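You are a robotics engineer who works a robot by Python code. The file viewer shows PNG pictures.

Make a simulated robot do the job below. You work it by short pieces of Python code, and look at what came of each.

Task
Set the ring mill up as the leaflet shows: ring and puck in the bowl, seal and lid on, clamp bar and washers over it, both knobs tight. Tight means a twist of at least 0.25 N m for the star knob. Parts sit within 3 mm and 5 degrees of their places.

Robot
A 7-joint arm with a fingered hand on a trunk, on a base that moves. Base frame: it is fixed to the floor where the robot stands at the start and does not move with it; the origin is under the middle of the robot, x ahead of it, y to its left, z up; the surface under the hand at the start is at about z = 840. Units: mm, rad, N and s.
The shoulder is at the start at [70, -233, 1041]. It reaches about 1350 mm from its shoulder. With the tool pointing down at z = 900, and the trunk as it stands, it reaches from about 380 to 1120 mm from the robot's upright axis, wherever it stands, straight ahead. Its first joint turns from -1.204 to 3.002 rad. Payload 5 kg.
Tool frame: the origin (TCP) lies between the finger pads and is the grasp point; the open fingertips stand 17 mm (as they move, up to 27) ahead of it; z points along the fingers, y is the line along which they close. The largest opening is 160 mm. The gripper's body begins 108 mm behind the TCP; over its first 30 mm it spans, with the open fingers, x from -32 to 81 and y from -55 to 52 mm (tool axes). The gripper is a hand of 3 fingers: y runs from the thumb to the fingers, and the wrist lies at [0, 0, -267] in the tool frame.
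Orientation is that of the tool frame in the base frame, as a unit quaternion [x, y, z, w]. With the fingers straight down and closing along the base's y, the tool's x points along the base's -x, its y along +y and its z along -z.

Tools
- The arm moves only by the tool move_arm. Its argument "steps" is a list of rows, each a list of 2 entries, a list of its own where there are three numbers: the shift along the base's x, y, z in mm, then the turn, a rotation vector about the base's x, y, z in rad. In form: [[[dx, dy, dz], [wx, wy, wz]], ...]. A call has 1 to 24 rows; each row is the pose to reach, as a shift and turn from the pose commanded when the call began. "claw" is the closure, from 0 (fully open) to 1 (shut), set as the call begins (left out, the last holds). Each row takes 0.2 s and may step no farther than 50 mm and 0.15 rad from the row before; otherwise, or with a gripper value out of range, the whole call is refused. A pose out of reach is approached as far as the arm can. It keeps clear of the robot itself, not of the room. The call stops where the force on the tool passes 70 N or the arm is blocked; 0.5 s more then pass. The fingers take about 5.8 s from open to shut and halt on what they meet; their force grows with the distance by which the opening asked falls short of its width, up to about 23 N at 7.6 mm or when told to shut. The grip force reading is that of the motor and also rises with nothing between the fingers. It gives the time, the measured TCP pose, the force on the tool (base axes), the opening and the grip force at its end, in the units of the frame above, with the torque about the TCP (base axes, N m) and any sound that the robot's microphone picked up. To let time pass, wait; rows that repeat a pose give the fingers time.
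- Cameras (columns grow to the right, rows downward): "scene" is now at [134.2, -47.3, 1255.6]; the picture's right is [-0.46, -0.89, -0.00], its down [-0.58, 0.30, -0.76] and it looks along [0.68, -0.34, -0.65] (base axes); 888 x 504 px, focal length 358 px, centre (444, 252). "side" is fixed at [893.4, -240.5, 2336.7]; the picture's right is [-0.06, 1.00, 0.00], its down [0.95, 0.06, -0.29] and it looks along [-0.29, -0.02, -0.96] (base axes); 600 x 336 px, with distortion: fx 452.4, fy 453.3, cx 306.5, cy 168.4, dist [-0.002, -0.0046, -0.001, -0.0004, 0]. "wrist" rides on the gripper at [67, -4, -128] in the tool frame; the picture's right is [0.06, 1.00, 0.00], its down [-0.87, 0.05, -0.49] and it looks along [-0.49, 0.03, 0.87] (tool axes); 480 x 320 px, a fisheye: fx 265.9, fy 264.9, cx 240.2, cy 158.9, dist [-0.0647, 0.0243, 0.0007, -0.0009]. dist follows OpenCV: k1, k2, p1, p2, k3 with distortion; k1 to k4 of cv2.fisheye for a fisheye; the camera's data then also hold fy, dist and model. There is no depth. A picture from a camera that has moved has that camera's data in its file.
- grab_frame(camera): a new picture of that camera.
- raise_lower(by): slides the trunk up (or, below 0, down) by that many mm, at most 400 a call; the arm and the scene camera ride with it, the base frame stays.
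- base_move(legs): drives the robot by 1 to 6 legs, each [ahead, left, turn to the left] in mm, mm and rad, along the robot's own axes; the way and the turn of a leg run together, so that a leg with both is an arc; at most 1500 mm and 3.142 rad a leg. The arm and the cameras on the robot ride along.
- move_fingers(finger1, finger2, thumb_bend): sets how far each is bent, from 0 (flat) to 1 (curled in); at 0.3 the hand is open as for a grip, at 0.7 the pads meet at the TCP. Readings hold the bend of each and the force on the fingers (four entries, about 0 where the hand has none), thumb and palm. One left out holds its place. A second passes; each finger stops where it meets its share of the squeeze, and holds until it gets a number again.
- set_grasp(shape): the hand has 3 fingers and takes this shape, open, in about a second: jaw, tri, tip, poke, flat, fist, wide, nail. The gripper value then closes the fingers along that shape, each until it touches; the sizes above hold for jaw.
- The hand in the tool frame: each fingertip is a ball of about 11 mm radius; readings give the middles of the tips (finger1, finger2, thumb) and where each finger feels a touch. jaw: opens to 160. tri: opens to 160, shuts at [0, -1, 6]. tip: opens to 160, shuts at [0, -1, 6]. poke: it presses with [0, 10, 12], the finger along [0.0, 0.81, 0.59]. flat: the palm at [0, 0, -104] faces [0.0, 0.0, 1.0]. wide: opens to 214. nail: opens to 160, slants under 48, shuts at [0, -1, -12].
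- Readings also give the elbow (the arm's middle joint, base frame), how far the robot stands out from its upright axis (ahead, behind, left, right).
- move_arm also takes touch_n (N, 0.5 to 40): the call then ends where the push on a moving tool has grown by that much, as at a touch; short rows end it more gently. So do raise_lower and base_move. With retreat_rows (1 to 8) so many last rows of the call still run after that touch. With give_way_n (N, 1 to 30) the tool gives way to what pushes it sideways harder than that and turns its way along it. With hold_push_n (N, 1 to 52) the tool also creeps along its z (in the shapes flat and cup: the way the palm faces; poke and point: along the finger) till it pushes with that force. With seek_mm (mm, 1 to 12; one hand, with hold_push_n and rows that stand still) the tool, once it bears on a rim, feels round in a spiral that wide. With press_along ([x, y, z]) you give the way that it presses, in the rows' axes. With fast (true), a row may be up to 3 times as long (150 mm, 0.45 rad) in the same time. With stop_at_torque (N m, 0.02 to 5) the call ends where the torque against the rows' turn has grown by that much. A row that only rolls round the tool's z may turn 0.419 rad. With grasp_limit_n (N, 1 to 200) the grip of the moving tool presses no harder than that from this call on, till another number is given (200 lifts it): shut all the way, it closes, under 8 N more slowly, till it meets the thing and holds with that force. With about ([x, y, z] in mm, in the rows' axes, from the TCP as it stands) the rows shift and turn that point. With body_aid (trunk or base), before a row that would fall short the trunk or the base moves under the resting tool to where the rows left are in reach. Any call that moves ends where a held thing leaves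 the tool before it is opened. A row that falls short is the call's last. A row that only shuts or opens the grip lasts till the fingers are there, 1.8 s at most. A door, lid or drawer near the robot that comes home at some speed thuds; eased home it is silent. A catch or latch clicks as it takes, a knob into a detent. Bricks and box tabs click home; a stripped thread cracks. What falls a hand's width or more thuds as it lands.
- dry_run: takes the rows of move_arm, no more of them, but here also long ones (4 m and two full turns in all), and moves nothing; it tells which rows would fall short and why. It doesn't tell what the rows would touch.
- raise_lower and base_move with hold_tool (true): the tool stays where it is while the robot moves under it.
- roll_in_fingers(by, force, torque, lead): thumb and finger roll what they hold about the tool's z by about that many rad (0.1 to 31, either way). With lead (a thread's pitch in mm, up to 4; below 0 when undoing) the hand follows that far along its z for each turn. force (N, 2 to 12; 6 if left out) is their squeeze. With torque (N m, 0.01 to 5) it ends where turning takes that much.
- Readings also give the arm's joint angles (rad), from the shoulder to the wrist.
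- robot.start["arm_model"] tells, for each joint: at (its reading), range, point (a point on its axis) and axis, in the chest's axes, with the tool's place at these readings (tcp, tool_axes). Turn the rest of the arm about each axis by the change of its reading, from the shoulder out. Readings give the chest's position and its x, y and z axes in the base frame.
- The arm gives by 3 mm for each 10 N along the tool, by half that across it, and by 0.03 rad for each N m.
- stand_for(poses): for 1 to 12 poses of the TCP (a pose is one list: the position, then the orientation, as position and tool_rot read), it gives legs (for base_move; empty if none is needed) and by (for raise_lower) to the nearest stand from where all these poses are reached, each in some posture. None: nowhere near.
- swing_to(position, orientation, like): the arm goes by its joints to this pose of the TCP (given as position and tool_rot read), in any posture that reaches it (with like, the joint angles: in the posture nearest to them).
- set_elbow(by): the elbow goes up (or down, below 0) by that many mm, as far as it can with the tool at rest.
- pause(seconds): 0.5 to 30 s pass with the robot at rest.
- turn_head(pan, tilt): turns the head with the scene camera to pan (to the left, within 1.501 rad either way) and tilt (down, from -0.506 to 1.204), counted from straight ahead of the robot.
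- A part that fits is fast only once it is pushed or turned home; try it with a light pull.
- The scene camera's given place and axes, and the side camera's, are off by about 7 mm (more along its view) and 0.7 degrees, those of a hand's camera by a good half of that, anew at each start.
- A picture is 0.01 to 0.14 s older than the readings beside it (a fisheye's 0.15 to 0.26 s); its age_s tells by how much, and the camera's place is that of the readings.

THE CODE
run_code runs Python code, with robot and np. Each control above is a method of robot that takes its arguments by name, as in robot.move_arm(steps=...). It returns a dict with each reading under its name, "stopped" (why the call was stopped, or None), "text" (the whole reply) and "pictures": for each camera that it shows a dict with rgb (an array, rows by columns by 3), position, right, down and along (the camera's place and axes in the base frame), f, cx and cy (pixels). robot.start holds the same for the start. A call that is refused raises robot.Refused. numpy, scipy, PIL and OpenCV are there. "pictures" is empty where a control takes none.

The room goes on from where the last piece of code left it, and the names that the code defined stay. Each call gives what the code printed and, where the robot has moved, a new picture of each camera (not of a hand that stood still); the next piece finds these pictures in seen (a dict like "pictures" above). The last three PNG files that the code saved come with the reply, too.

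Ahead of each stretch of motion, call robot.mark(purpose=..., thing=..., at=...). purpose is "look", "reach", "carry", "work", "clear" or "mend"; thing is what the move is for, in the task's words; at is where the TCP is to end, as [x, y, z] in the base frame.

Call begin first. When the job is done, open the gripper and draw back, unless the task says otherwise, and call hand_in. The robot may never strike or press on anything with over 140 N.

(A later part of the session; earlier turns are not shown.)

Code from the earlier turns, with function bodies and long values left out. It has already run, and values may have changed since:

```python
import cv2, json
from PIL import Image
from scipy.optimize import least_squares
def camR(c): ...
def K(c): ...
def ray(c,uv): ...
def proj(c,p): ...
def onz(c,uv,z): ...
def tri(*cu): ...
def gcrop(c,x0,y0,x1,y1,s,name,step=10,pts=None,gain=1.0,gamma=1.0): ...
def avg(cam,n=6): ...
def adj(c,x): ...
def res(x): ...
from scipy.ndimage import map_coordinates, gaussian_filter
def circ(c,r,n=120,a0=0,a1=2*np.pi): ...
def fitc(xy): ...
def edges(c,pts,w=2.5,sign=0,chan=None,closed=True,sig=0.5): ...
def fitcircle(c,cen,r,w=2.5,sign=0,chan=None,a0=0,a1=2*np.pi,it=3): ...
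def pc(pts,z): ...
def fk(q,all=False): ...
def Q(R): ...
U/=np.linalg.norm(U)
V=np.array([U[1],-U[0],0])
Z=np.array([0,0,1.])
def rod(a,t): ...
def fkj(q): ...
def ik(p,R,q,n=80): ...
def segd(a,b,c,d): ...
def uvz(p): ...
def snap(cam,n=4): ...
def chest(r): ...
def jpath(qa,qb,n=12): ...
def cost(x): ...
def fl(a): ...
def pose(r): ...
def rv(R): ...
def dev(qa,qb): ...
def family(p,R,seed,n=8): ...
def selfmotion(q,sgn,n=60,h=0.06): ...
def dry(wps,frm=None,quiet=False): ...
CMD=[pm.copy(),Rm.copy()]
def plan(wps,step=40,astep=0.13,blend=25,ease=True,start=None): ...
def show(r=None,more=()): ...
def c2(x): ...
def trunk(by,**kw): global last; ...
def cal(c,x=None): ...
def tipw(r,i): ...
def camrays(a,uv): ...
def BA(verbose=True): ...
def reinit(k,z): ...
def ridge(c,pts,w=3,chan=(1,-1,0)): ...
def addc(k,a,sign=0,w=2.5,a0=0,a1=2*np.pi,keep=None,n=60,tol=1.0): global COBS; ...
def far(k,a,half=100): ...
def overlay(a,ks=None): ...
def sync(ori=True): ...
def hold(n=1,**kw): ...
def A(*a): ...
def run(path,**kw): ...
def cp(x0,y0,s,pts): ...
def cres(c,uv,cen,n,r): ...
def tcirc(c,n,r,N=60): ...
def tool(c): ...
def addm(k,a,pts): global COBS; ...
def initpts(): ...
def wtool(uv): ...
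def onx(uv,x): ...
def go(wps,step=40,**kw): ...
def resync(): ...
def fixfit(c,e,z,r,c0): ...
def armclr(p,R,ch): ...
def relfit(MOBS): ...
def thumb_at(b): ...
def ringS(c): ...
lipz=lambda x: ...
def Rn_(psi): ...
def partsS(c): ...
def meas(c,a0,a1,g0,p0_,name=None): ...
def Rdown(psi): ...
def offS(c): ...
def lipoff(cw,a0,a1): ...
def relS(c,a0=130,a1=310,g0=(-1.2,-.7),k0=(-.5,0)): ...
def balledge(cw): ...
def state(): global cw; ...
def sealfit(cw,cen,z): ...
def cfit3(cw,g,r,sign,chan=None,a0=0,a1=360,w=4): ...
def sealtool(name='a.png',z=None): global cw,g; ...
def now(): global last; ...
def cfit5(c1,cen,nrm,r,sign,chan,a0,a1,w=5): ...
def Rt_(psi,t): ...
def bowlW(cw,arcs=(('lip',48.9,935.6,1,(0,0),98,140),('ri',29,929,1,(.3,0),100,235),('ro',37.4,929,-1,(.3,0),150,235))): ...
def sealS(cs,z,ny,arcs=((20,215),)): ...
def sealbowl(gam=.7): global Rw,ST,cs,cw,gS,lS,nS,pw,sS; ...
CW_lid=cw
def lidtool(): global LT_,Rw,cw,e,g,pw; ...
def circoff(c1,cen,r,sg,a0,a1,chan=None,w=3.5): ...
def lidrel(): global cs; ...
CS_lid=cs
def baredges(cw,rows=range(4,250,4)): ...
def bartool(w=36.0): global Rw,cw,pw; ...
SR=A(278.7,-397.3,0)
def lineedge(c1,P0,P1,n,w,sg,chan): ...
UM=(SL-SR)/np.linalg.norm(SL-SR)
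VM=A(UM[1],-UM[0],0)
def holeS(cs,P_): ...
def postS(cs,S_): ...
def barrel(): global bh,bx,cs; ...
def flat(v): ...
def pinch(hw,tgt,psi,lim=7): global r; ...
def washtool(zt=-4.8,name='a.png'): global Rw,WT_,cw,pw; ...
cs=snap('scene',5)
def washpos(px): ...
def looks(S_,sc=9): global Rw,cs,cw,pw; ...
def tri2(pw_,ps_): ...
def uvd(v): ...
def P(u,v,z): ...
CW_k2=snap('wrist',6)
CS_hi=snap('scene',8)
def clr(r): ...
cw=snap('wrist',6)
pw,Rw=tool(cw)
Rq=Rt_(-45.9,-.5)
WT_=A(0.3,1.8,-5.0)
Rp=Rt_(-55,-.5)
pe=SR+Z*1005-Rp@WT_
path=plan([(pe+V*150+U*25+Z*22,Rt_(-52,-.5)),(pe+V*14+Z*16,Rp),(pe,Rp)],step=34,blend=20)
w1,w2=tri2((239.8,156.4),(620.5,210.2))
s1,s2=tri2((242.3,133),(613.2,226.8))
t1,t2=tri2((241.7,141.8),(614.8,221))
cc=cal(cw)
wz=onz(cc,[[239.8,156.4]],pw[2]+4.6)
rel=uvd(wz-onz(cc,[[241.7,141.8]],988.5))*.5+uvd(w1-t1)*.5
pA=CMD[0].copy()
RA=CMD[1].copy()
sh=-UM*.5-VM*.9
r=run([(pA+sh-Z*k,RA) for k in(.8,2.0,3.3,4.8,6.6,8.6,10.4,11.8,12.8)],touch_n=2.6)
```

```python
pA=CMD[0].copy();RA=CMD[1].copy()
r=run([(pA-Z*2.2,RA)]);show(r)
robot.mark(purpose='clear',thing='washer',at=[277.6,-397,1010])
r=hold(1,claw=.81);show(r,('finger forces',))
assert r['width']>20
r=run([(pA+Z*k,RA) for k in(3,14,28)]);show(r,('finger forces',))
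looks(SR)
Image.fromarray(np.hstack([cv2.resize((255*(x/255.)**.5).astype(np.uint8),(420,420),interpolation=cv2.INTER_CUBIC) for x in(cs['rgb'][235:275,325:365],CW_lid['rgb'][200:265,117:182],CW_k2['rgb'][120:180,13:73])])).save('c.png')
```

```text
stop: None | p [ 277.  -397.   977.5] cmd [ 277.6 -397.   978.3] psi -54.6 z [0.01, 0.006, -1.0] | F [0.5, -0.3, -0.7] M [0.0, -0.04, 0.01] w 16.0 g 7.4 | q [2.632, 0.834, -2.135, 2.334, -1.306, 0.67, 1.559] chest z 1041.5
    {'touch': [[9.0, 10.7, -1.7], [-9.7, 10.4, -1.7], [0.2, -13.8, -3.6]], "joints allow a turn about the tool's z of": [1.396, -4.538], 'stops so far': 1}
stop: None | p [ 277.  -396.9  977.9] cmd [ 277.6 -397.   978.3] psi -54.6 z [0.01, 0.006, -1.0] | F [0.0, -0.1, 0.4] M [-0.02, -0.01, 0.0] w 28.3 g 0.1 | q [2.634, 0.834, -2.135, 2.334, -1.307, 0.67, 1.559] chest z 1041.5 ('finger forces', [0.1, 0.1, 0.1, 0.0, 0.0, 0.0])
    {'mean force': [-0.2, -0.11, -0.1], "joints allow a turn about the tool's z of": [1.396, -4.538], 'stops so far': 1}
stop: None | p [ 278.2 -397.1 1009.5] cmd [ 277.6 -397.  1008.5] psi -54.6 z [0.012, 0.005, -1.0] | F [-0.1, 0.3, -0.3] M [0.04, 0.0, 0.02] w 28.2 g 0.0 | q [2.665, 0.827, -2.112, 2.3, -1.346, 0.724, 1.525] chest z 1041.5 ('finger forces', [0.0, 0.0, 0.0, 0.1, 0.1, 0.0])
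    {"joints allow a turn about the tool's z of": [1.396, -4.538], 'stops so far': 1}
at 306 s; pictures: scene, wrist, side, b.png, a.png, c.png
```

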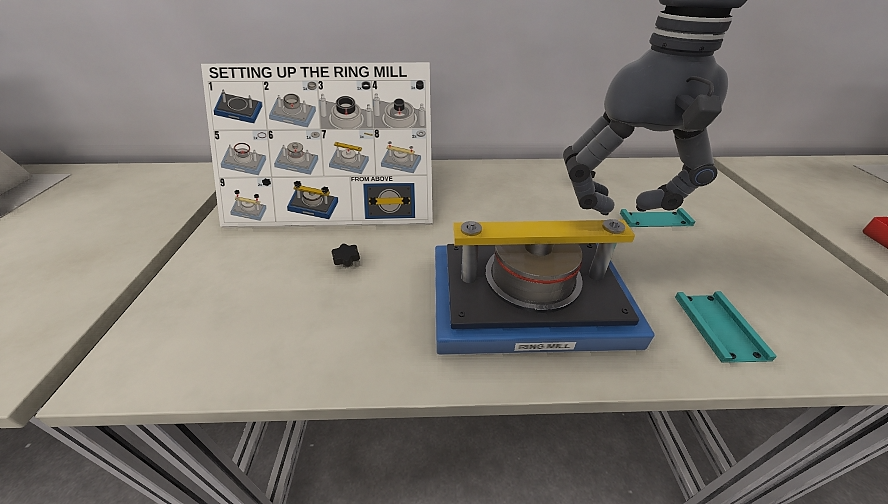

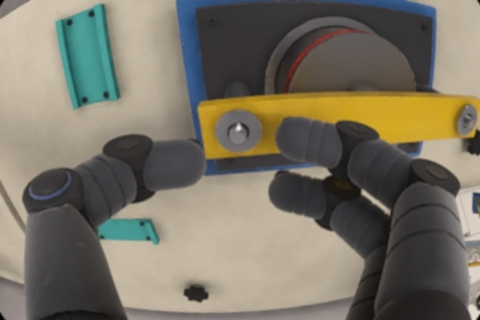

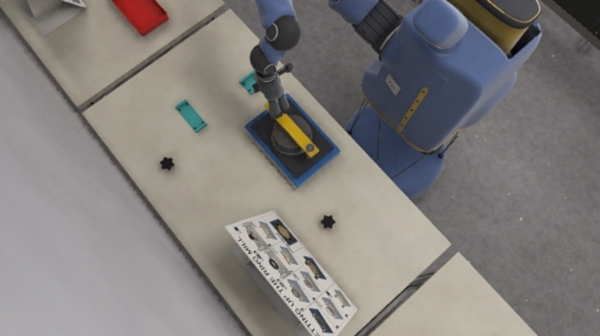

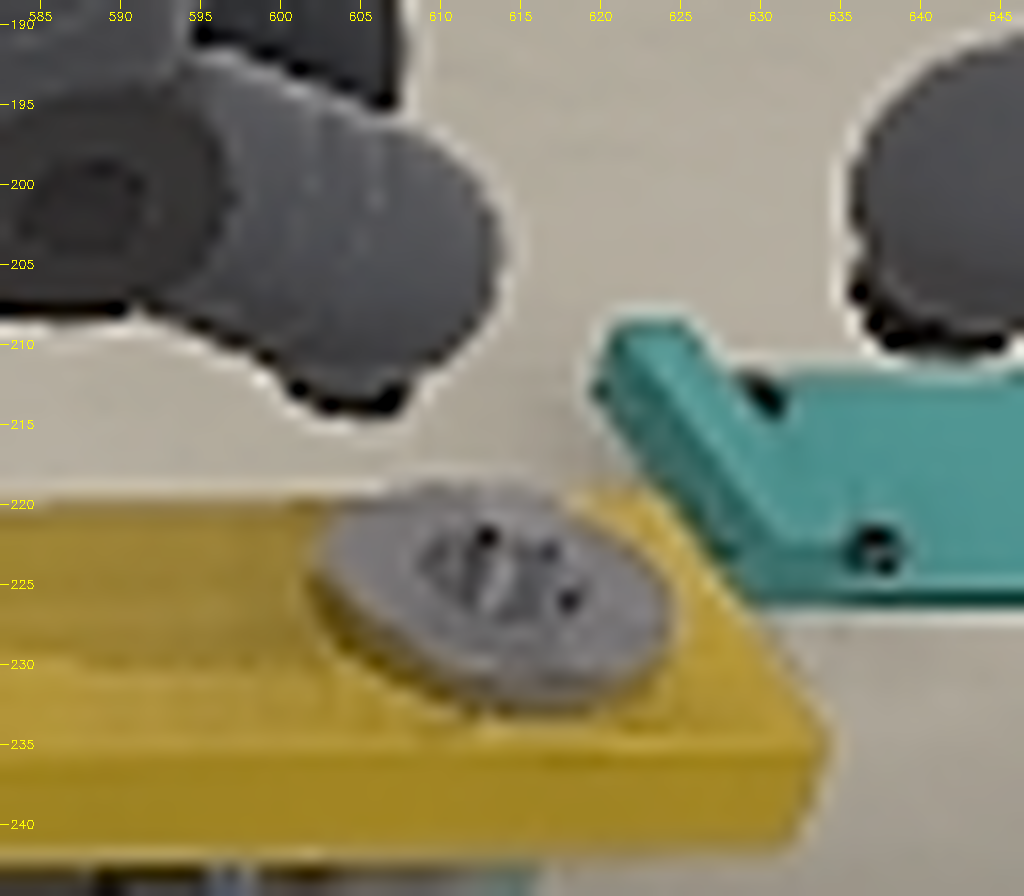

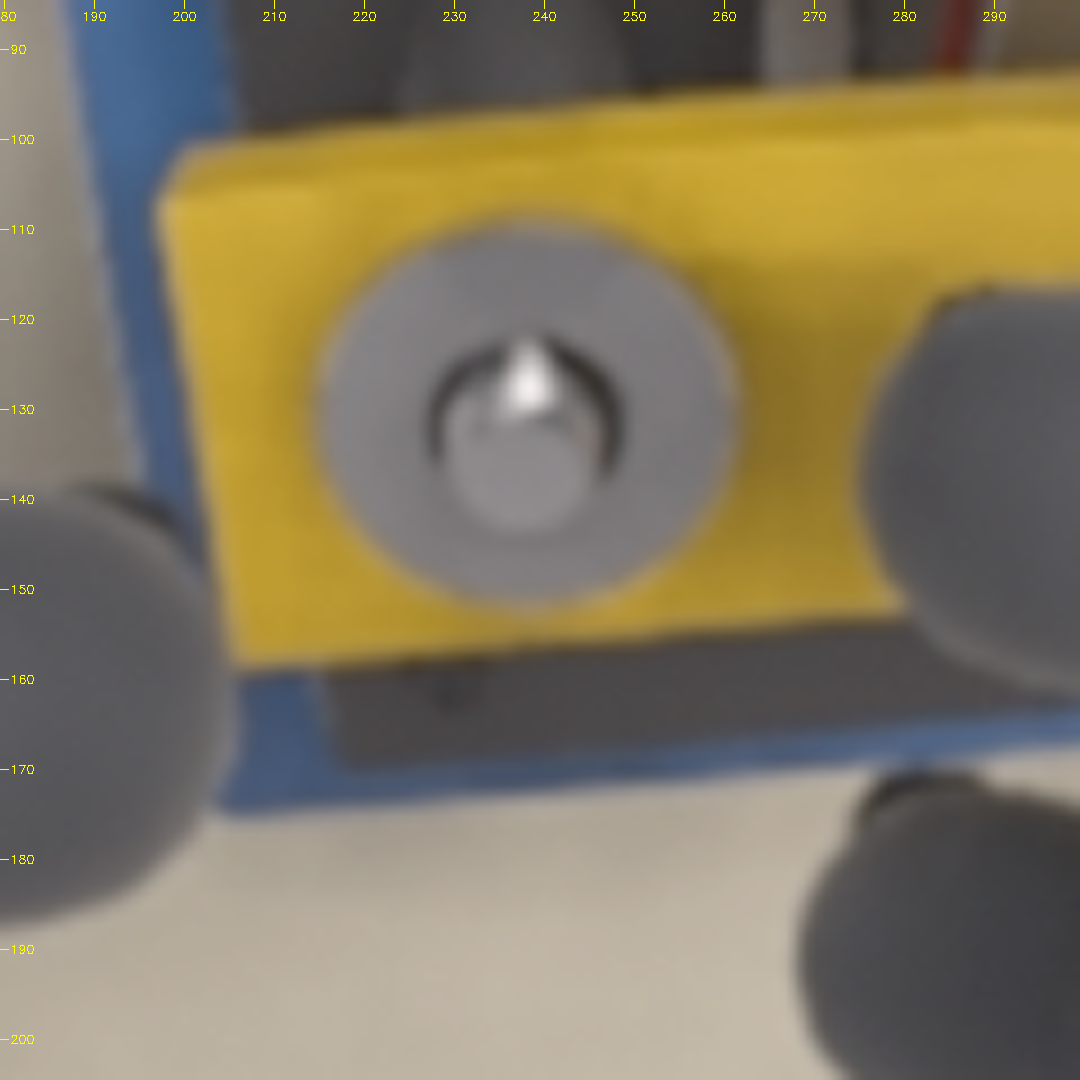

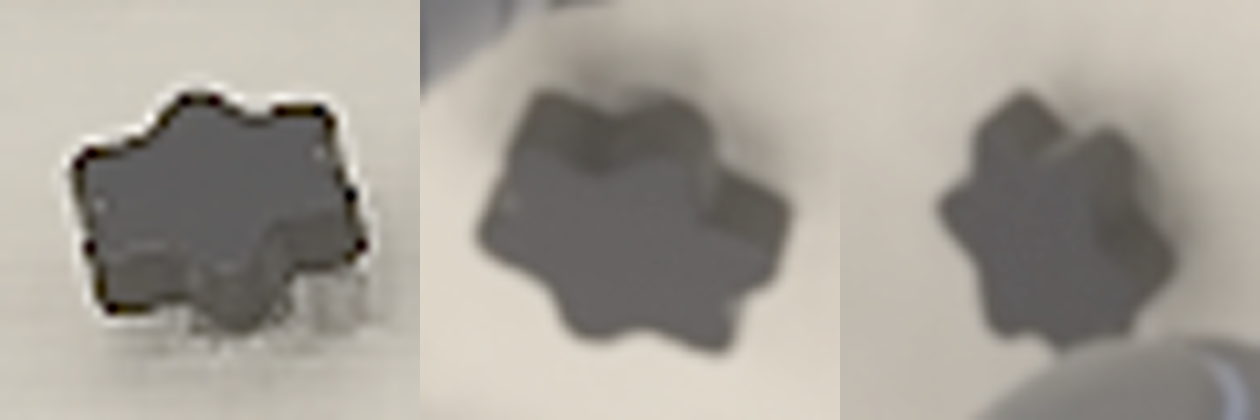

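```python
def starpts(c0,phi,r0,a,n=72):
    th=np.linspace(0,2*np.pi,n,endpoint=False);rr=r0+a*np.cos(6*th);return np.c_[c0[0]+rr*np.cos(th+phi),c0[1]+rr*np.sin(th+phi),np.full(n,c0[2])]
def starmask(cc,box,top,bot,S_=6):
    x0,y0,x1,y1=box;im=np.zeros(((y1-y0)*S_,(x1-x0)*S_),np.uint8)
    a,b=[np.round(((proj(cc,q)-[x0,y0]+.5)*S_-.5)*16).astype(np.int32) for q in(top,bot)]
    cv2.fillPoly(im,[a],255,cv2.LINE_8,4);cv2.fillPoly(im,[b],255,cv2.LINE_8,4)
    for i in range(len(a)):cv2.fillConvexPoly(im,np.array([a[i-1],a[i],b[i],b[i-1]]),255,cv2.LINE_8,4)
    return gaussian_filter(cv2.resize(im.astype(np.float32)/255,(x1-x0,y1-y0),interpolation=cv2.INTER_AREA),.8)
def darkmask(c1,box):
    x0,y0,x1,y1=box;gi=c1['rgb'].astype(float).mean(2)[y0:y1,x0:x1];lo=np.percentile(gi,12);hi=np.percentile(gi,85)
    return np.clip((lo+(hi-lo)*.62-gi)/((hi-lo)*.5),0,1)
def starfit(pics,c0,shape=(24,3.5,865,14),free=True):
    D_=[]
    for c1 in pics:
        cc=cal(c1);uv=proj(cc,np.vstack([circ(A(c0[0],c0[1],z),35,20) for z in(848,868)]));H_,W_=c1['rgb'].shape[:2]
        box=(max(0,int(uv[:,0].min())),max(0,int(uv[:,1].min())),min(W_,int(uv[:,0].max())+2),min(H_,int(uv[:,1].max())+2));D_.append((cc,box,darkmask(c1,box)))
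    def f(x):
        sp=x[3:7] if free else shape;top=starpts(A(x[0],x[1],sp[2]),x[2],sp[0],sp[1]);out=[(x[3:7]-shape)*.02,x[7:]*.4]
        for i,(cc,box,m_) in enumerate(D_):
            o=x[7+3*i:10+3*i];out.append((starmask(cc,box,top+o,top+o-Z*sp[3])-m_).ravel())
        return np.concatenate(out)
    def jac(x):
        st_=np.r_[.3,.3,.015,.3,.3,.4,.4,np.full(len(x)-7,.3)];return np.array([(f(x+np.eye(len(x))[i]*st_[i])-f(x-np.eye(len(x))[i]*st_[i]))/(2*st_[i]) for i in range(len(x))]).T
    x0=min([np.r_[c0[0],c0[1],ph,shape,np.zeros(3*len(pics))] for ph in np.radians(range(0,60,6))],key=lambda x:(f(x)**2).sum())
    s=least_squares(f,x0,jac,max_nfev=18,loss='soft_l1',f_scale=.3);return s.x,s.cost
c3=snap('side',8)
x1,c_1=starfit([cs,CW_lid,CS_hi,c3],A(625,-195,0));print(x1[:7],np.degrees(x1[2]),c_1,x1[7:])
k2=onz(cal(CS_lid),[[585,172]],863);print(k2)
x2,c_2=starfit([CW_k2,CS_hi,CS_lid,cw,c3],k2,tuple(x1[3:7]));print(x2[:7],np.degrees(x2[2]),c_2,x2[7:])
```

```text
[ 625.96 -191.46    0.58   20.48    3.08  867.51   16.43] 33.23138799306236 118.77730041420364 [-0.27  0.08 -0.27 -1.7   0.12  0.38  0.26  0.11  0.41  1.38 -0.44 -0.51]
[ 456.43 -749.51  863.  ]
[ 460.1  -754.48    0.44   20.5     3.31  864.09   14.69] 25.173797601635673 67.9257078886708 [ 2.1   1.11  2.04 -0.12 -0.29  0.   -0.46  0.47 -0.15 -0.88 -0.05 -1.31  0.43 -1.48 -0.26]
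at 306 s; pictures: none, as the robot has not moved
```

```python
CS_w=cs
K2=A(460.1,-754.2,0);Rk=Rdown(55)
pe=K2-flat(Rk@A(0,4.3,0))+Z*905
robot.mark(purpose='reach',thing='star knob',at=(pe-Z*41).tolist())
r=go([(CMD[0]+V*40-U*12+Z*22,Rdown(-42))],step=25)
last=robot.set_grasp(shape='jaw')
resync();path=plan([(pe-V*110+U*35+Z*95,Rdown(30)),(pe+Z*30,Rk),(pe,Rk)],step=30,blend=22)
print(len(path));assert dry(path).startswith('every')
r=run(path,claw=.62,grasp_limit_n=200);show(r,('fingertips',))
cw=snap('wrist',6);pw,Rw=tool(cw);CW_k2b=cw
xk,c_=starfit([cw,CS_hi,CW_k2],K2,(20.5,3.2,866,15));print(xk,np.degrees(xk[2]))
top=starpts(A(xk[0],xk[1],xk[5])+xk[7:10],xk[2],xk[3],xk[4]);uv=proj(cal(cw),np.vstack([top,top-Z*xk[6]]))
gcrop(cw,185,65,305,185,9,'a.png',pts=uv,gamma=.5)
```

```text
17
every row is in reach
stop: None | p [ 462.5 -757.1  905.4] cmd [ 463.62 -756.67  905.  ] psi 55.0 z [-0.004, 0.003, -1.0] | F [0.4, 0.3, 0.8] M [0.02, -0.01, -0.01] w 61.0 g 0.0 | q [2.265, 0.517, -2.45, 1.358, -1.227, 0.674, -1.056] chest z 1041.3 ('fingertips', [[15.1, 41.1, 6.4], [-15.1, 41.2, 6.5], [-0.1, -42.4, 4.8]])
    {"joints allow a turn about the tool's z of": [4.014, -1.92], 'stops so far': 1}
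[ 460.1  -755.4     0.44   20.91    3.34  863.73   13.99   -2.78   -0.53   -2.13    0.03   -0.06   -0.38    1.76    0.63    0.99] 25.360471329871622
at 312 s; pictures: scene, wrist, side, a.png
```

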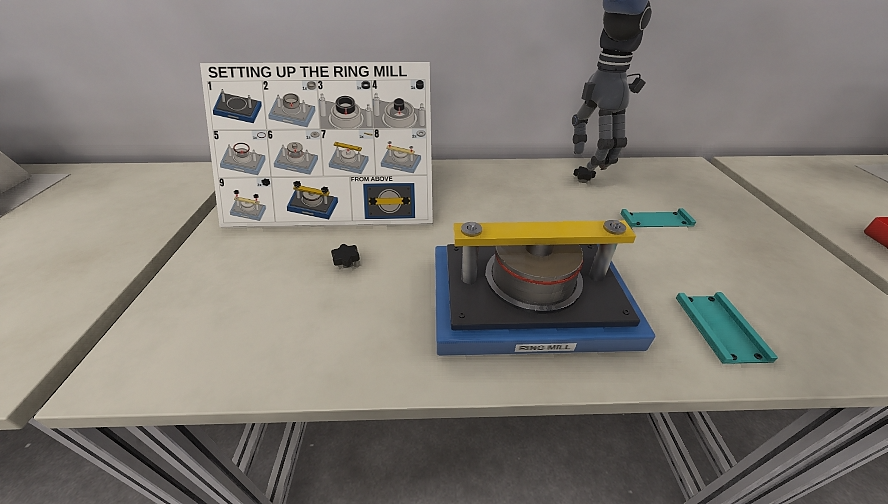

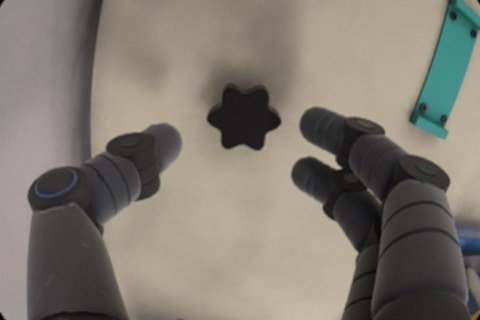

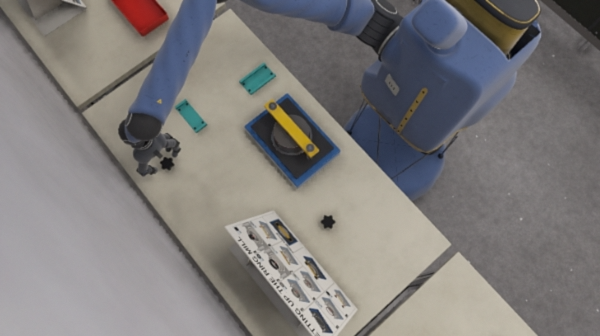

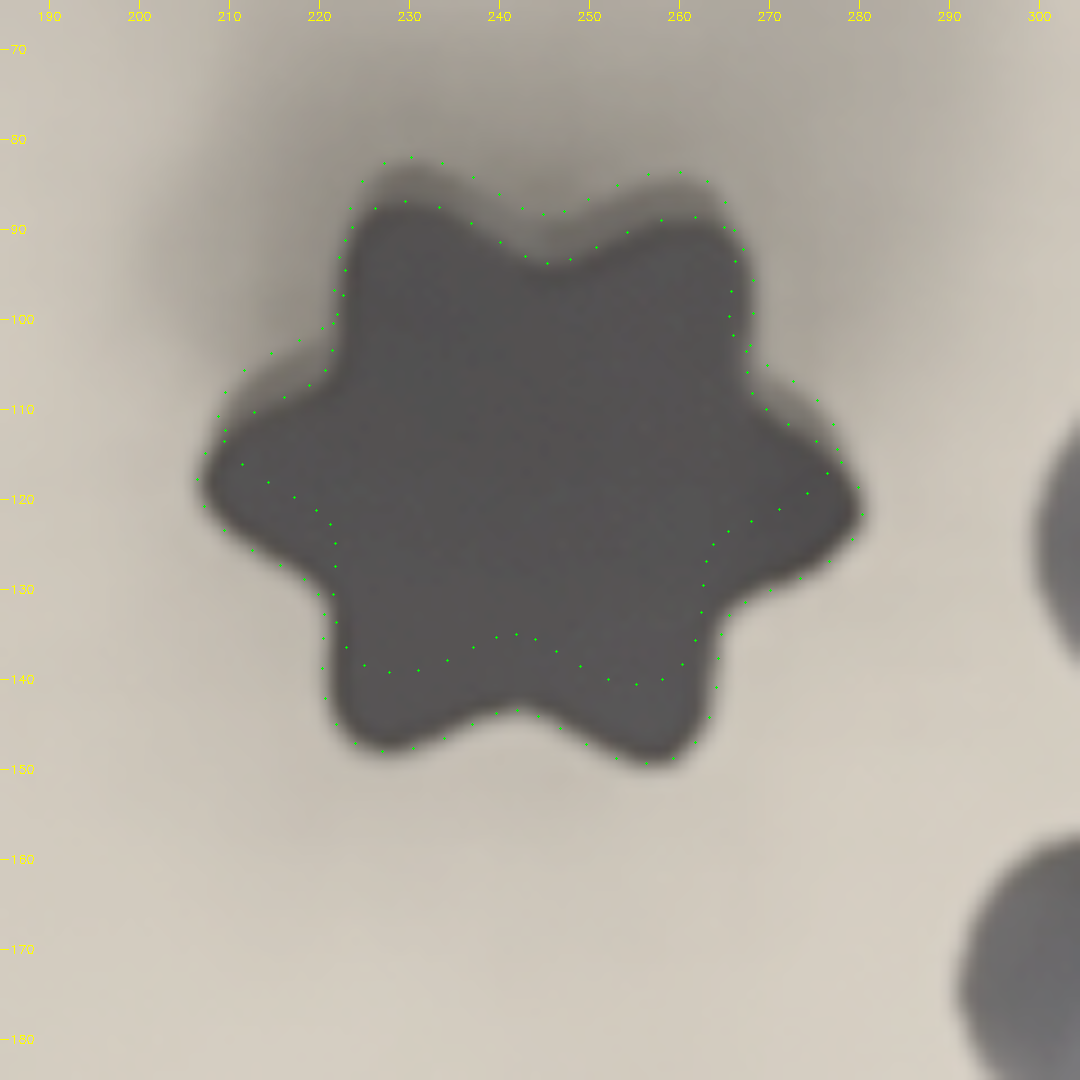

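```python
cc=cal(cw);kc=onz(cc,proj(cc,[A(xk[0],xk[1],xk[5])+xk[7:10]]),865);print(kc,Rw.T@(kc-pw))
pA=CMD[0].copy();RA=CMD[1].copy();sh=flat(kc-pw)-flat(RA@A(0,4.0,0));dz=pA[2]-862.8
r=run([(pA+sh*min(1,k*1.8)-Z*dz*k,RA) for k in(.15,.4,.65,.86,1)]);show(r,('finger forces',))
def startool(pts=True,guess=None,name='a.png'):
    """star pose in the tool frame from its free outline arcs"""
    global cw,pw,Rw,KT
    cw=snap('wrist',5);pw,Rw=tool(cw);cc=cal(cw)
    x=np.array(guess if guess is not None else KT,float)
    top=starpts(x[:3],np.pi/2+x[3],20.5,3.25);uv=proj(cc,np.vstack([top,top+A(0,0,13.5)])@Rw.T+pw)
    gcrop(cw,180,85,310,215,8,name,pts=uv if pts else None,gamma=.5)
KT=A(0,4,-2.2).tolist()+[0]
if max(r['finger forces'])<1:
    r=hold(1,claw=1);show(r,('finger forces','fingertips'))
startool()
```

```text
[ 456.69 -757.07  865.  ] [ 2.85  3.81 39.13]
stop: None | p [ 462.6 -759.5  863.5] cmd [ 462.1  -759.07  862.8 ] psi 55.0 z [-0.003, 0.001, -1.0] | F [0.0, -0.3, -0.4] M [-0.01, -0.05, 0.02] w 61.0 g 0.1 | q [2.197, 0.553, -2.386, 1.368, -1.237, 0.595, -1.051] chest z 1040.9 ('finger forces', [0.0, 0.0, 0.0, 0.0, 0.0, 0.0])
    {"joints allow a turn about the tool's z of": [4.014, -1.92], 'stops so far': 1}
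stop: None | p [ 462.4 -758.8  863. ] cmd [ 462.1  -759.07  862.8 ] psi 55.0 z [-0.003, 0.001, -1.0] | F [0.4, 0.3, -0.9] M [0.0, 0.01, 0.02] w 39.0 g 16.1 | q [2.197, 0.555, -2.386, 1.368, -1.237, 0.595, -1.051] chest z 1040.9 ('finger forces', [7.1, 6.8, 0.0, 0.0, 13.7, 0.0]) ('fingertips', [[15.1, 28.2, 5.3], [-15.7, 30.2, 6.6], [0.5, -30.5, 3.8]])
    {'mean force': [0.03, 0.0, 0.14], 'touch': [[10.4, 21.4, 6.4], [-10.6, 23.3, 6.3], [-2.0, -21.6, 4.6]], "joints allow a turn about the tool's z of": [4.014, -1.92], 'stops so far': 1}
at 315 s; pictures: scene, wrist, side, a.png
```

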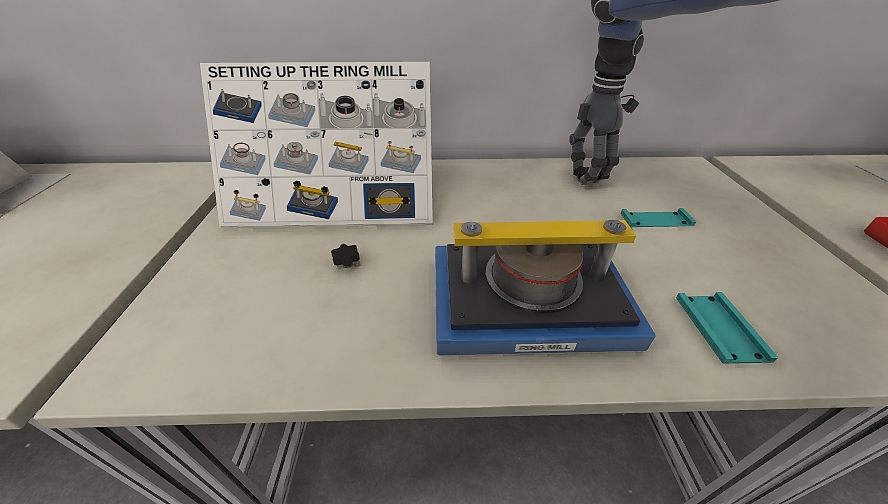

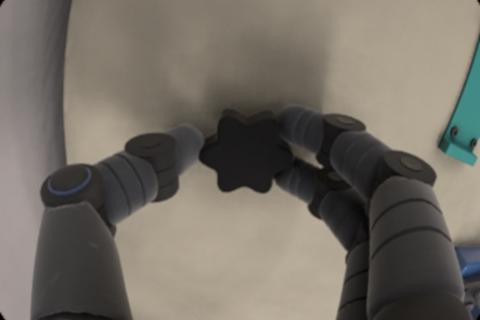

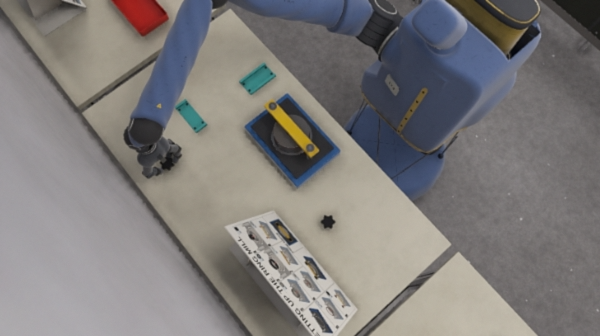

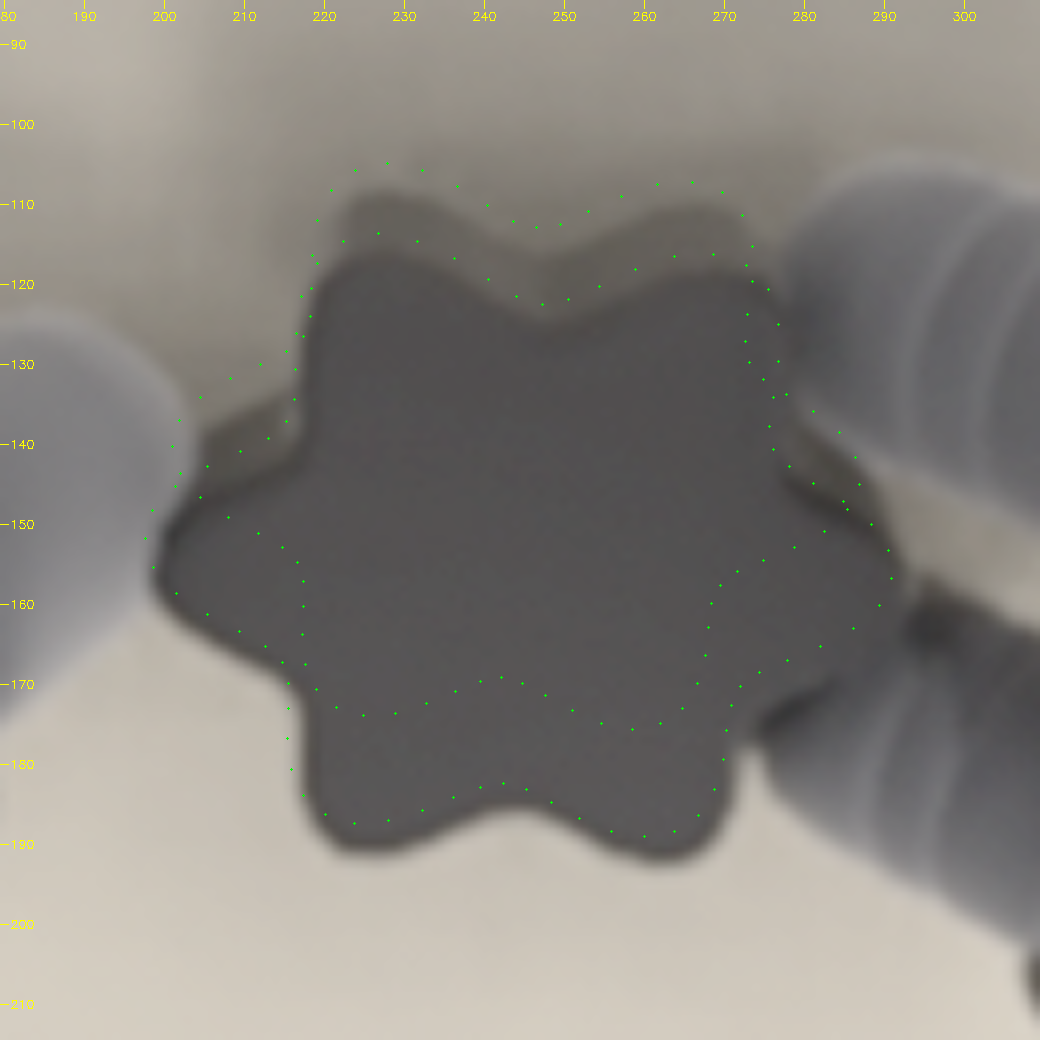

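```python
def starE(c1,x,shape=(20.5,3.25),fitz=False,tilt=False,arcs=None,freeshape=False,w=4):
    p_,R_=tool(c1);cc=cal(c1);x=np.array(x,float);o=R_.T@(cc['position']-p_);sh_=np.array(shape,float);tl=np.zeros(2)
    for it in range(4):
        P_=starpts(x[:3],np.pi/2+x[3],*sh_,n=180);P_[:,2]+=(P_[:,:2]-x[:2])@tl
        e=edges(cc,P_@R_.T+p_,w if it<2 else 1.8,1);D_=ray(cc,e)@R_
        def pol(y):
            z0=y[2] if fitz else x[2];t_=y[6:8] if tilt else np.zeros(2);n_=A(-t_[0],-t_[1],1);c0=A(y[0],y[1],z0);Q_=o+D_*(((c0-o)@n_)/(D_@n_))[:,None]-c0
            return np.linalg.norm(Q_,axis=1),np.arctan2(Q_[:,1],Q_[:,0])
        y0=np.r_[x,sh_,tl];_,th=pol(y0);m_=np.ones(len(e),bool) if arcs is None else np.any([((np.degrees(th)-a)%360)<(b-a) for a,b in arcs],0)
        def f(y):
            rr,th=pol(y);s_=y[4:6] if freeshape else sh_;an=6*(th-np.pi/2-y[3]);return np.r_[((rr-s_[0]-s_[1]*np.cos(an))/np.sqrt(1+(6*s_[1]*np.sin(an)/rr)**2))[m_],(y-y0)*1e-3]
        s=least_squares(f,y0,loss='cauchy',f_scale=.25);y=s.x;x=y[:4].copy();sh_=y[4:6];tl=y[6:8]
    return x,sh_,tl,np.median(abs(s.fun)),e[m_]
FA=((-45,50),(130,255))
p_,R_=tool(CW_k2b);g0=R_.T@(kc-p_)
print(starE(CW_k2b,np.r_[g0,0],freeshape=True)[:4])
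print(starE(cw,(-1.8,4.8,-2.2,0),freeshape=True,arcs=FA)[:4])
robot.mark(purpose='carry',thing='star knob',at=[278.7,-397.3,1010])
pA=CMD[0].copy();RA=CMD[1].copy();Rp=Rdown(125);KT=A(-1.8,4.8,-2.2).tolist()+[0]
pe=SR-flat(Rp@A(*KT[:3]))+Z*1026
path=[(pA+Z*4,RA),(pA+Z*14,RA)];path+=plan([(pA+Z*110-V*40,Rdown(70)),(pe+V*140-U*40+Z*22,Rdown(110)),(pe+V*12+Z*16,Rp),(pe,Rp)],step=34,blend=20,start=path[-1])
assert dry(path).startswith('every')
r=run(path);show(r,('finger forces','fingertips'))
cw=snap('wrist',6);pw,Rw=tool(cw);cs=snap('scene',8)
o_=starE(cw,KT,arcs=FA);print(o_[:4]);print(starE(cw,o_[0],arcs=FA,fitz=True,tilt=True)[:4])
gcrop(cw,150,60,350,230,5.5,'a.png',pts=o_[4],gamma=.6)
uv=proj(cal(cs),[SR+Z*1002])[0];gcrop(cs,uv[0]-40,uv[1]-34,uv[0]+40,uv[1]+30,14,'b.png',gamma=.6,step=5)
```

```text
(array([ 2.75,  3.95, 39.13, -0.01]), array([20.57,  3.27]), array([0., 0.]), np.float64(0.06972623777292813))
(array([-1.76,  4.86, -2.2 , -0.02]), array([21.27,  3.36]), array([0., 0.]), np.float64(0.07635861711683523))
every row is in reach
stop: None | p [ 283.2 -397.5 1027.7] cmd [ 283.66 -396.02 1026.  ] psi 125.0 z [0.004, -0.0, -1.0] | F [-0.1, -0.3, 0.2] M [-0.04, 0.0, 0.0] w 37.4 g 16.2 | q [2.765, 0.766, -2.224, 2.278, -1.265, 0.766, -1.618] chest z 1041.2 ('finger forces', [7.3, 8.0, 0.0, 0.0, 14.5, 0.1]) ('fingertips', [[15.1, 28.2, 5.3], [-15.7, 30.2, 6.6], [0.3, -30.1, 5.0]])
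    {'touch': [[10.8, 20.4, 6.3], [-10.6, 22.7, 5.9], [-2.2, -21.2, 5.5]], "joints allow a turn about the tool's z of": [4.538, -1.396], 'stops so far': 1}
(array([-2.11,  4.6 , -2.2 , -0.04]), array([20.5 ,  3.25]), array([0., 0.]), np.float64(0.12438820177752549))
(array([ 0.22,  4.9 , -5.82, -0.02]), array([20.5 ,  3.25]), array([-0.02,  0.02]), np.float64(0.06787718166076814))
at 319 s; pictures: scene, wrist, side, a.png, b.png
```

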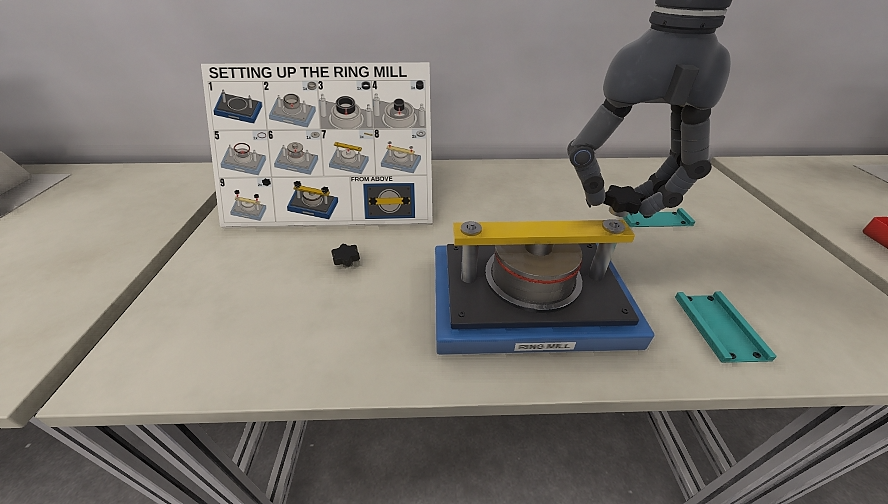

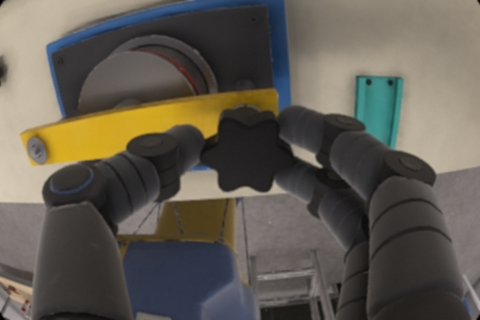

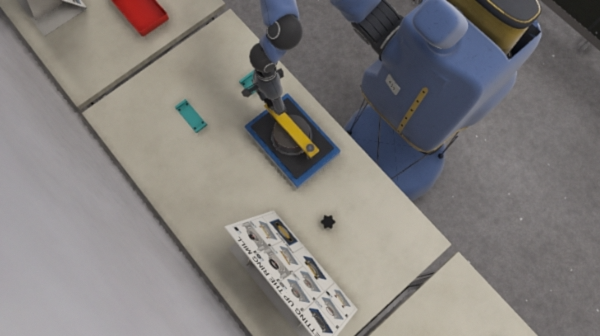

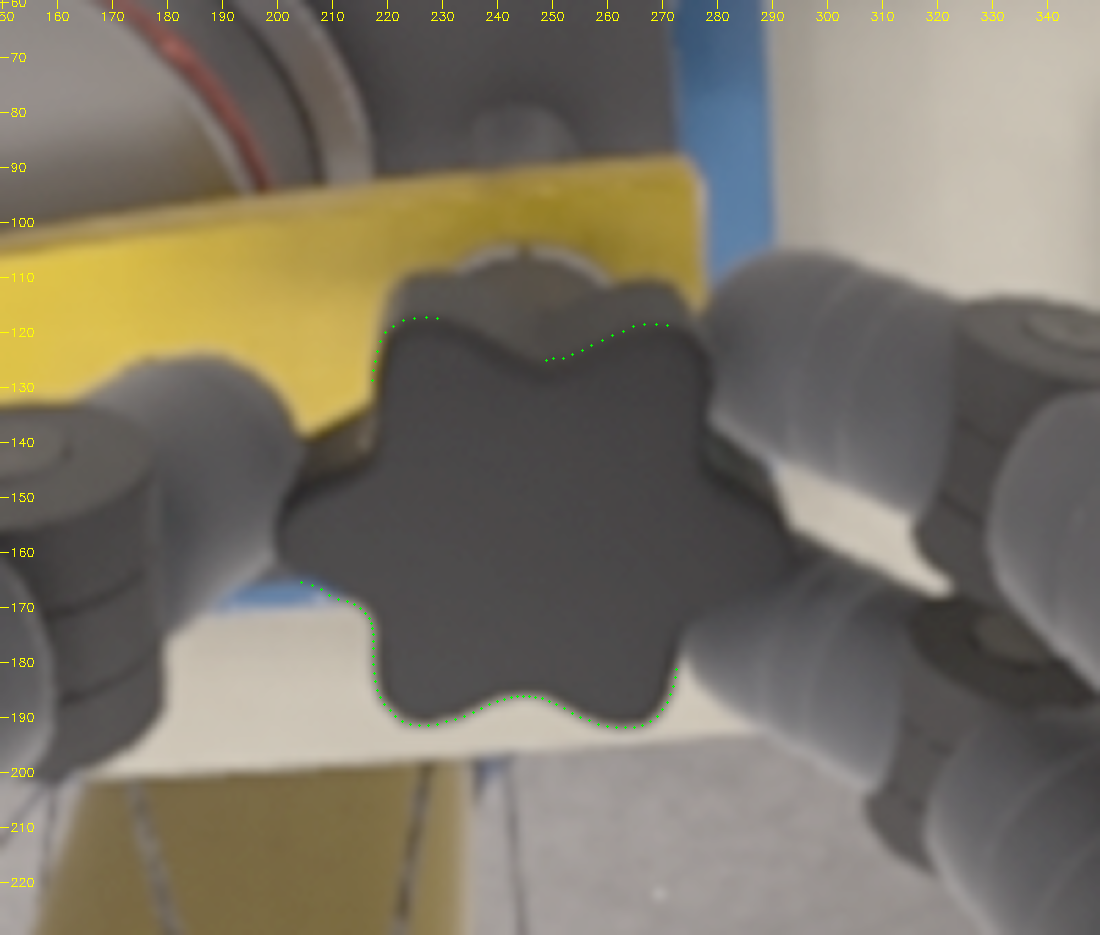

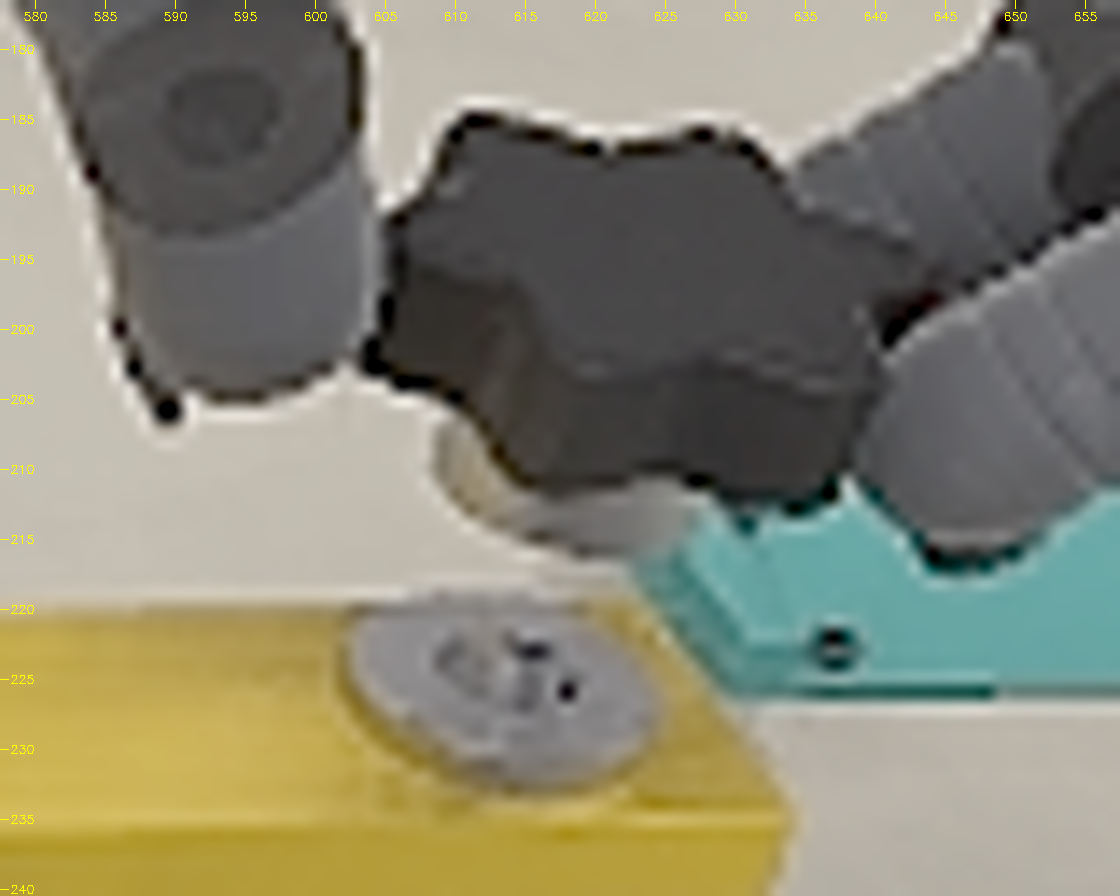

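```python
def knobrel(S_,warc=True):
    global KT
    cc=cal(cw);c2=cal(cs)
    o_=starE(cw,KT,arcs=FA,fitz=True);KT=o_[0];kw=pw+Rw@KT[:3];pk=proj(cc,[kw])[0]
    top=starpts(KT[:3],np.pi/2+KT[3],20.5,3.25,n=180)@Rw.T+pw
    vd=flat(S_-c2['position']);vd/=np.linalg.norm(vd);lt=A(-vd[1],vd[0],0)
    rad=flat_(top-kw);far=rad@vd>.55;near=rad@vd<-.45;off=np.zeros(3);th=14.;EE=[]
    from scipy.spatial import cKDTree
    dense=starpts(KT[:3],np.pi/2+KT[3],20.5,3.25,n=1440)@Rw.T+pw
    for it in range(3):
        ea=edges(c2,top+off,3,1);eb=edges(c2,top+off-Z*th,3,1)
        ea=ea[far[cKDTree(proj(c2,top+off)).query(ea)[1]]];eb=eb[near[cKDTree(proj(c2,top+off-Z*th)).query(eb)[1]]]
        f=lambda x:np.r_[cKDTree(proj(c2,dense+lt*x[0]+Z*x[1])).query(ea)[0],cKDTree(proj(c2,dense+lt*(x[0]+x[3])+Z*(x[1]-x[2]))).query(eb)[0]]
        x=least_squares(f,[off@lt,off[2],th,0],loss='soft_l1',f_scale=.3,diff_step=None).x;off=lt*x[0]+Z*x[1];th=x[2]
    k1,k2=tri2(pk,proj(c2,[kw+off])[0])
    ws,es=circoff(cs,S_+Z*981.5,14,0,0,360,[-1,0,1],3)
    a0=np.degrees(np.arctan2(Rw[1,0],Rw[0,0]));out=[]
    e=edges(c2,circ(S_+A(*ws,980),14,60,*np.radians([np.degrees(np.arctan2(-vd[1],-vd[0]))-85,np.degrees(np.arctan2(-vd[1],-vd[0]))+85])),3,-1,[-1,0,1]);gs,_=fixfit(c2,e,980,14,S_)
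    ew=np.zeros((0,2))
    if warc:
        ww,ew=circoff(cw,S_+Z*980,14,-1,a0-40,a0+40,[-1,0,1],4);s1,s2=tri2(proj(cc,[S_+A(*ww,980)])[0],proj(c2,[gs])[0]);print('rel washer',uvd(k1-s1),uvd(k2-s2))
    print('KT',KT,'tri tool',Rw.T@(k1-pw),'thick %.1f shear %.2f'%(x[2],x[3]),'abs',uvd(k1-S_),uvd(k2-S_))
    gcrop(cw,150,60,350,230,5.5,'a.png',pts=np.vstack([o_[4],ew]),gamma=.6)
    uv=proj(c2,[S_+Z*998])[0];gcrop(cs,uv[0]-40,uv[1]-34,uv[0]+40,uv[1]+30,14,'b.png',gamma=.6,step=5,pts=np.vstack([ea,eb,e]))
def flat_(v): v=v*[1,1,0];return v/np.linalg.norm(v,axis=1)[:,None]
KT=[0.2,4.9,-5.8,-.02];knobrel(SR)
```

```text
rel washer [-0.17  1.26 49.27] [ 0.96  1.81 49.02]
KT [-0.21  4.85 -4.95 -0.03] tri tool [-1.27  4.97 -3.05] thick 14.2 shear -0.49 abs [  -0.35   -0.08 1028.94] [   0.51    0.33 1028.74]
at 319 s; pictures: a.png, b.png
```

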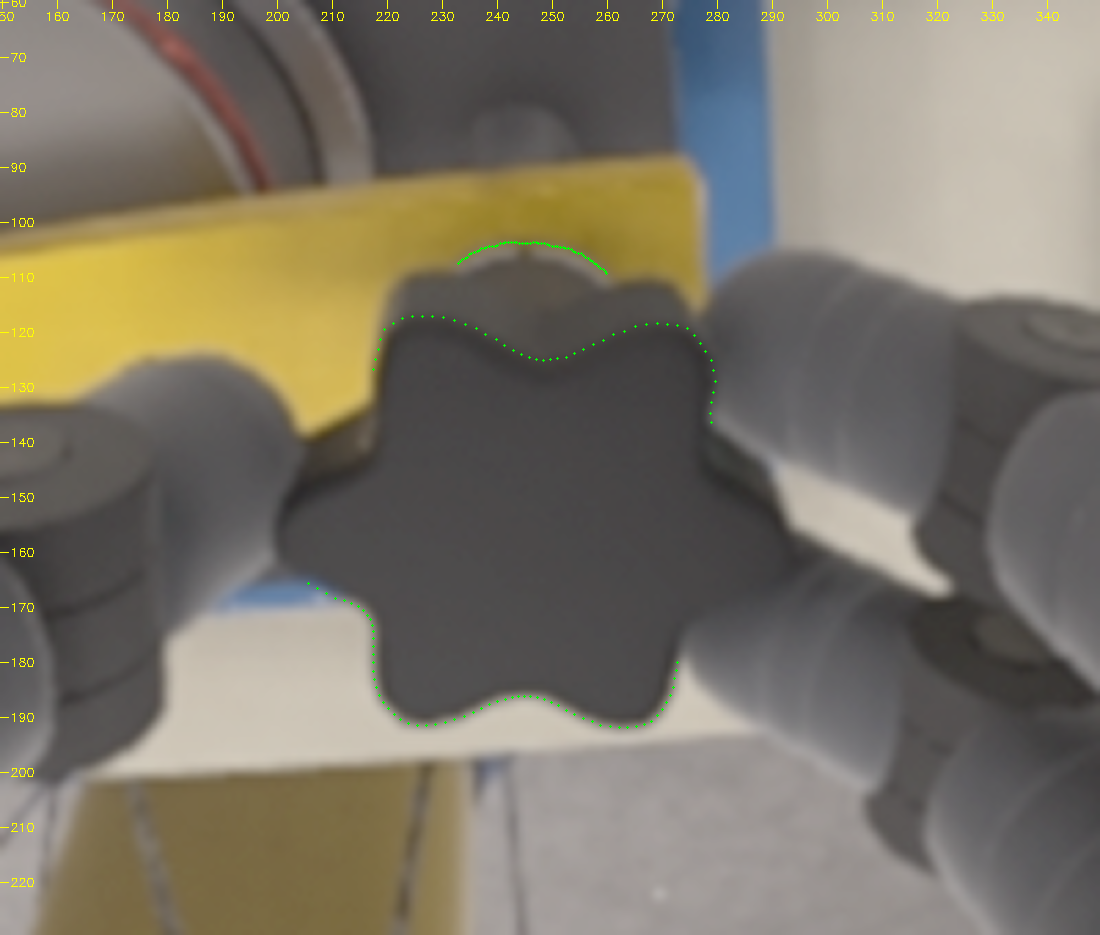

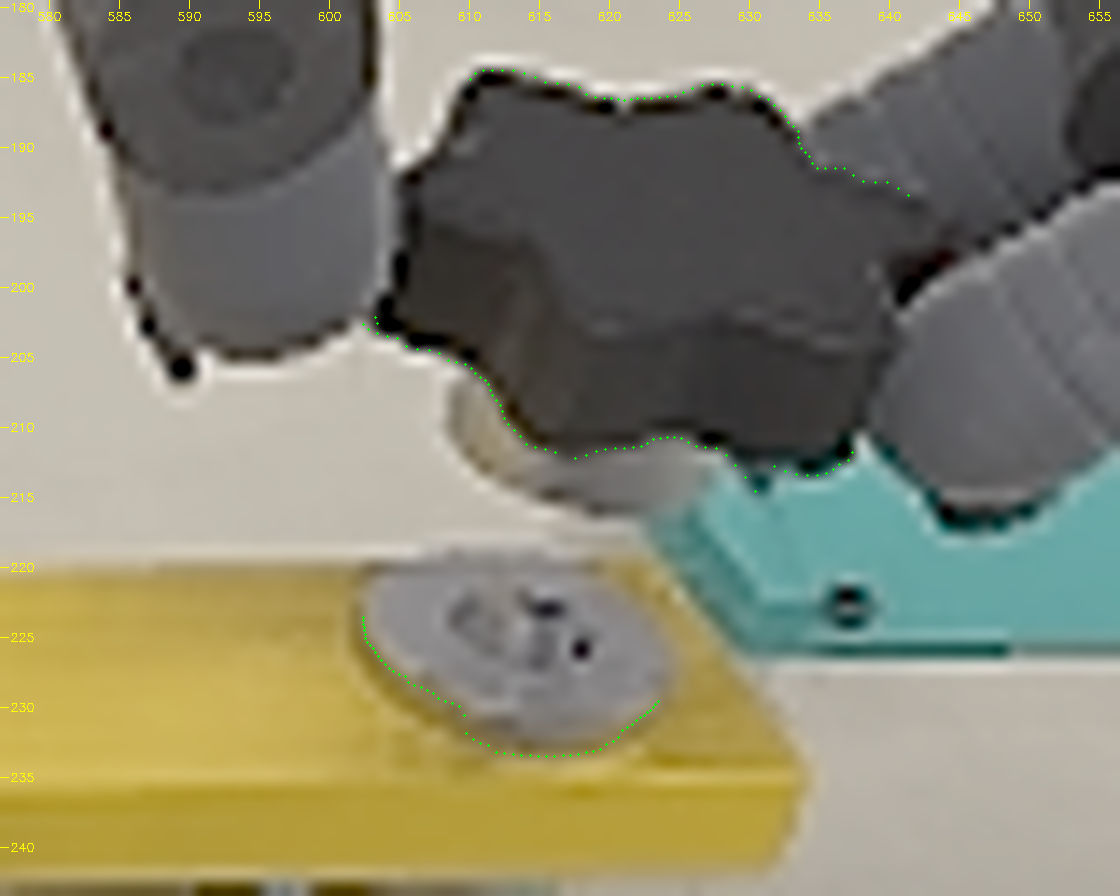

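```python
pA=CMD[0].copy();RA=CMD[1].copy();sh=-VM*.8-UM*.1
r=run([(pA+sh*.6-Z*4,RA),(pA+sh-Z*8.5,RA),(pA+sh-Z*11.5,RA)]);show(r)
def relook(S_,**k):
    global cw,cs,pw,Rw
    cw=snap('wrist',6);pw,Rw=tool(cw);cs=snap('scene',8);knobrel(S_,**k)
relook(SR)
```

```text
stop: None | p [ 281.8 -396.7 1013.8] cmd [ 283.04 -395.52 1014.5 ] psi 125.0 z [0.004, 0.003, -1.0] | F [-0.7, -0.7, -0.3] M [0.0, 0.01, 0.0] w 37.4 g 16.3 | q [2.747, 0.775, -2.224, 2.292, -1.257, 0.745, -1.604] chest z 1041.2
    {'touch': [[10.7, 20.6, 6.1], [-11.2, 22.9, 6.2], [-2.7, -20.8, 4.9]], "joints allow a turn about the tool's z of": [4.538, -1.396], 'stops so far': 1}
rel washer [ 0.02  0.58 37.61] [ 1.1   1.11 37.4 ]
KT [-0.24  4.74 -4.69 -0.02] tri tool [-1.22  4.85 -2.94] thick 14.2 shear -0.22 abs [  -0.59    0.16 1016.12] [  -0.54    0.19 1016.11]
at 320 s; pictures: scene, wrist, side, a.png, b.png
```

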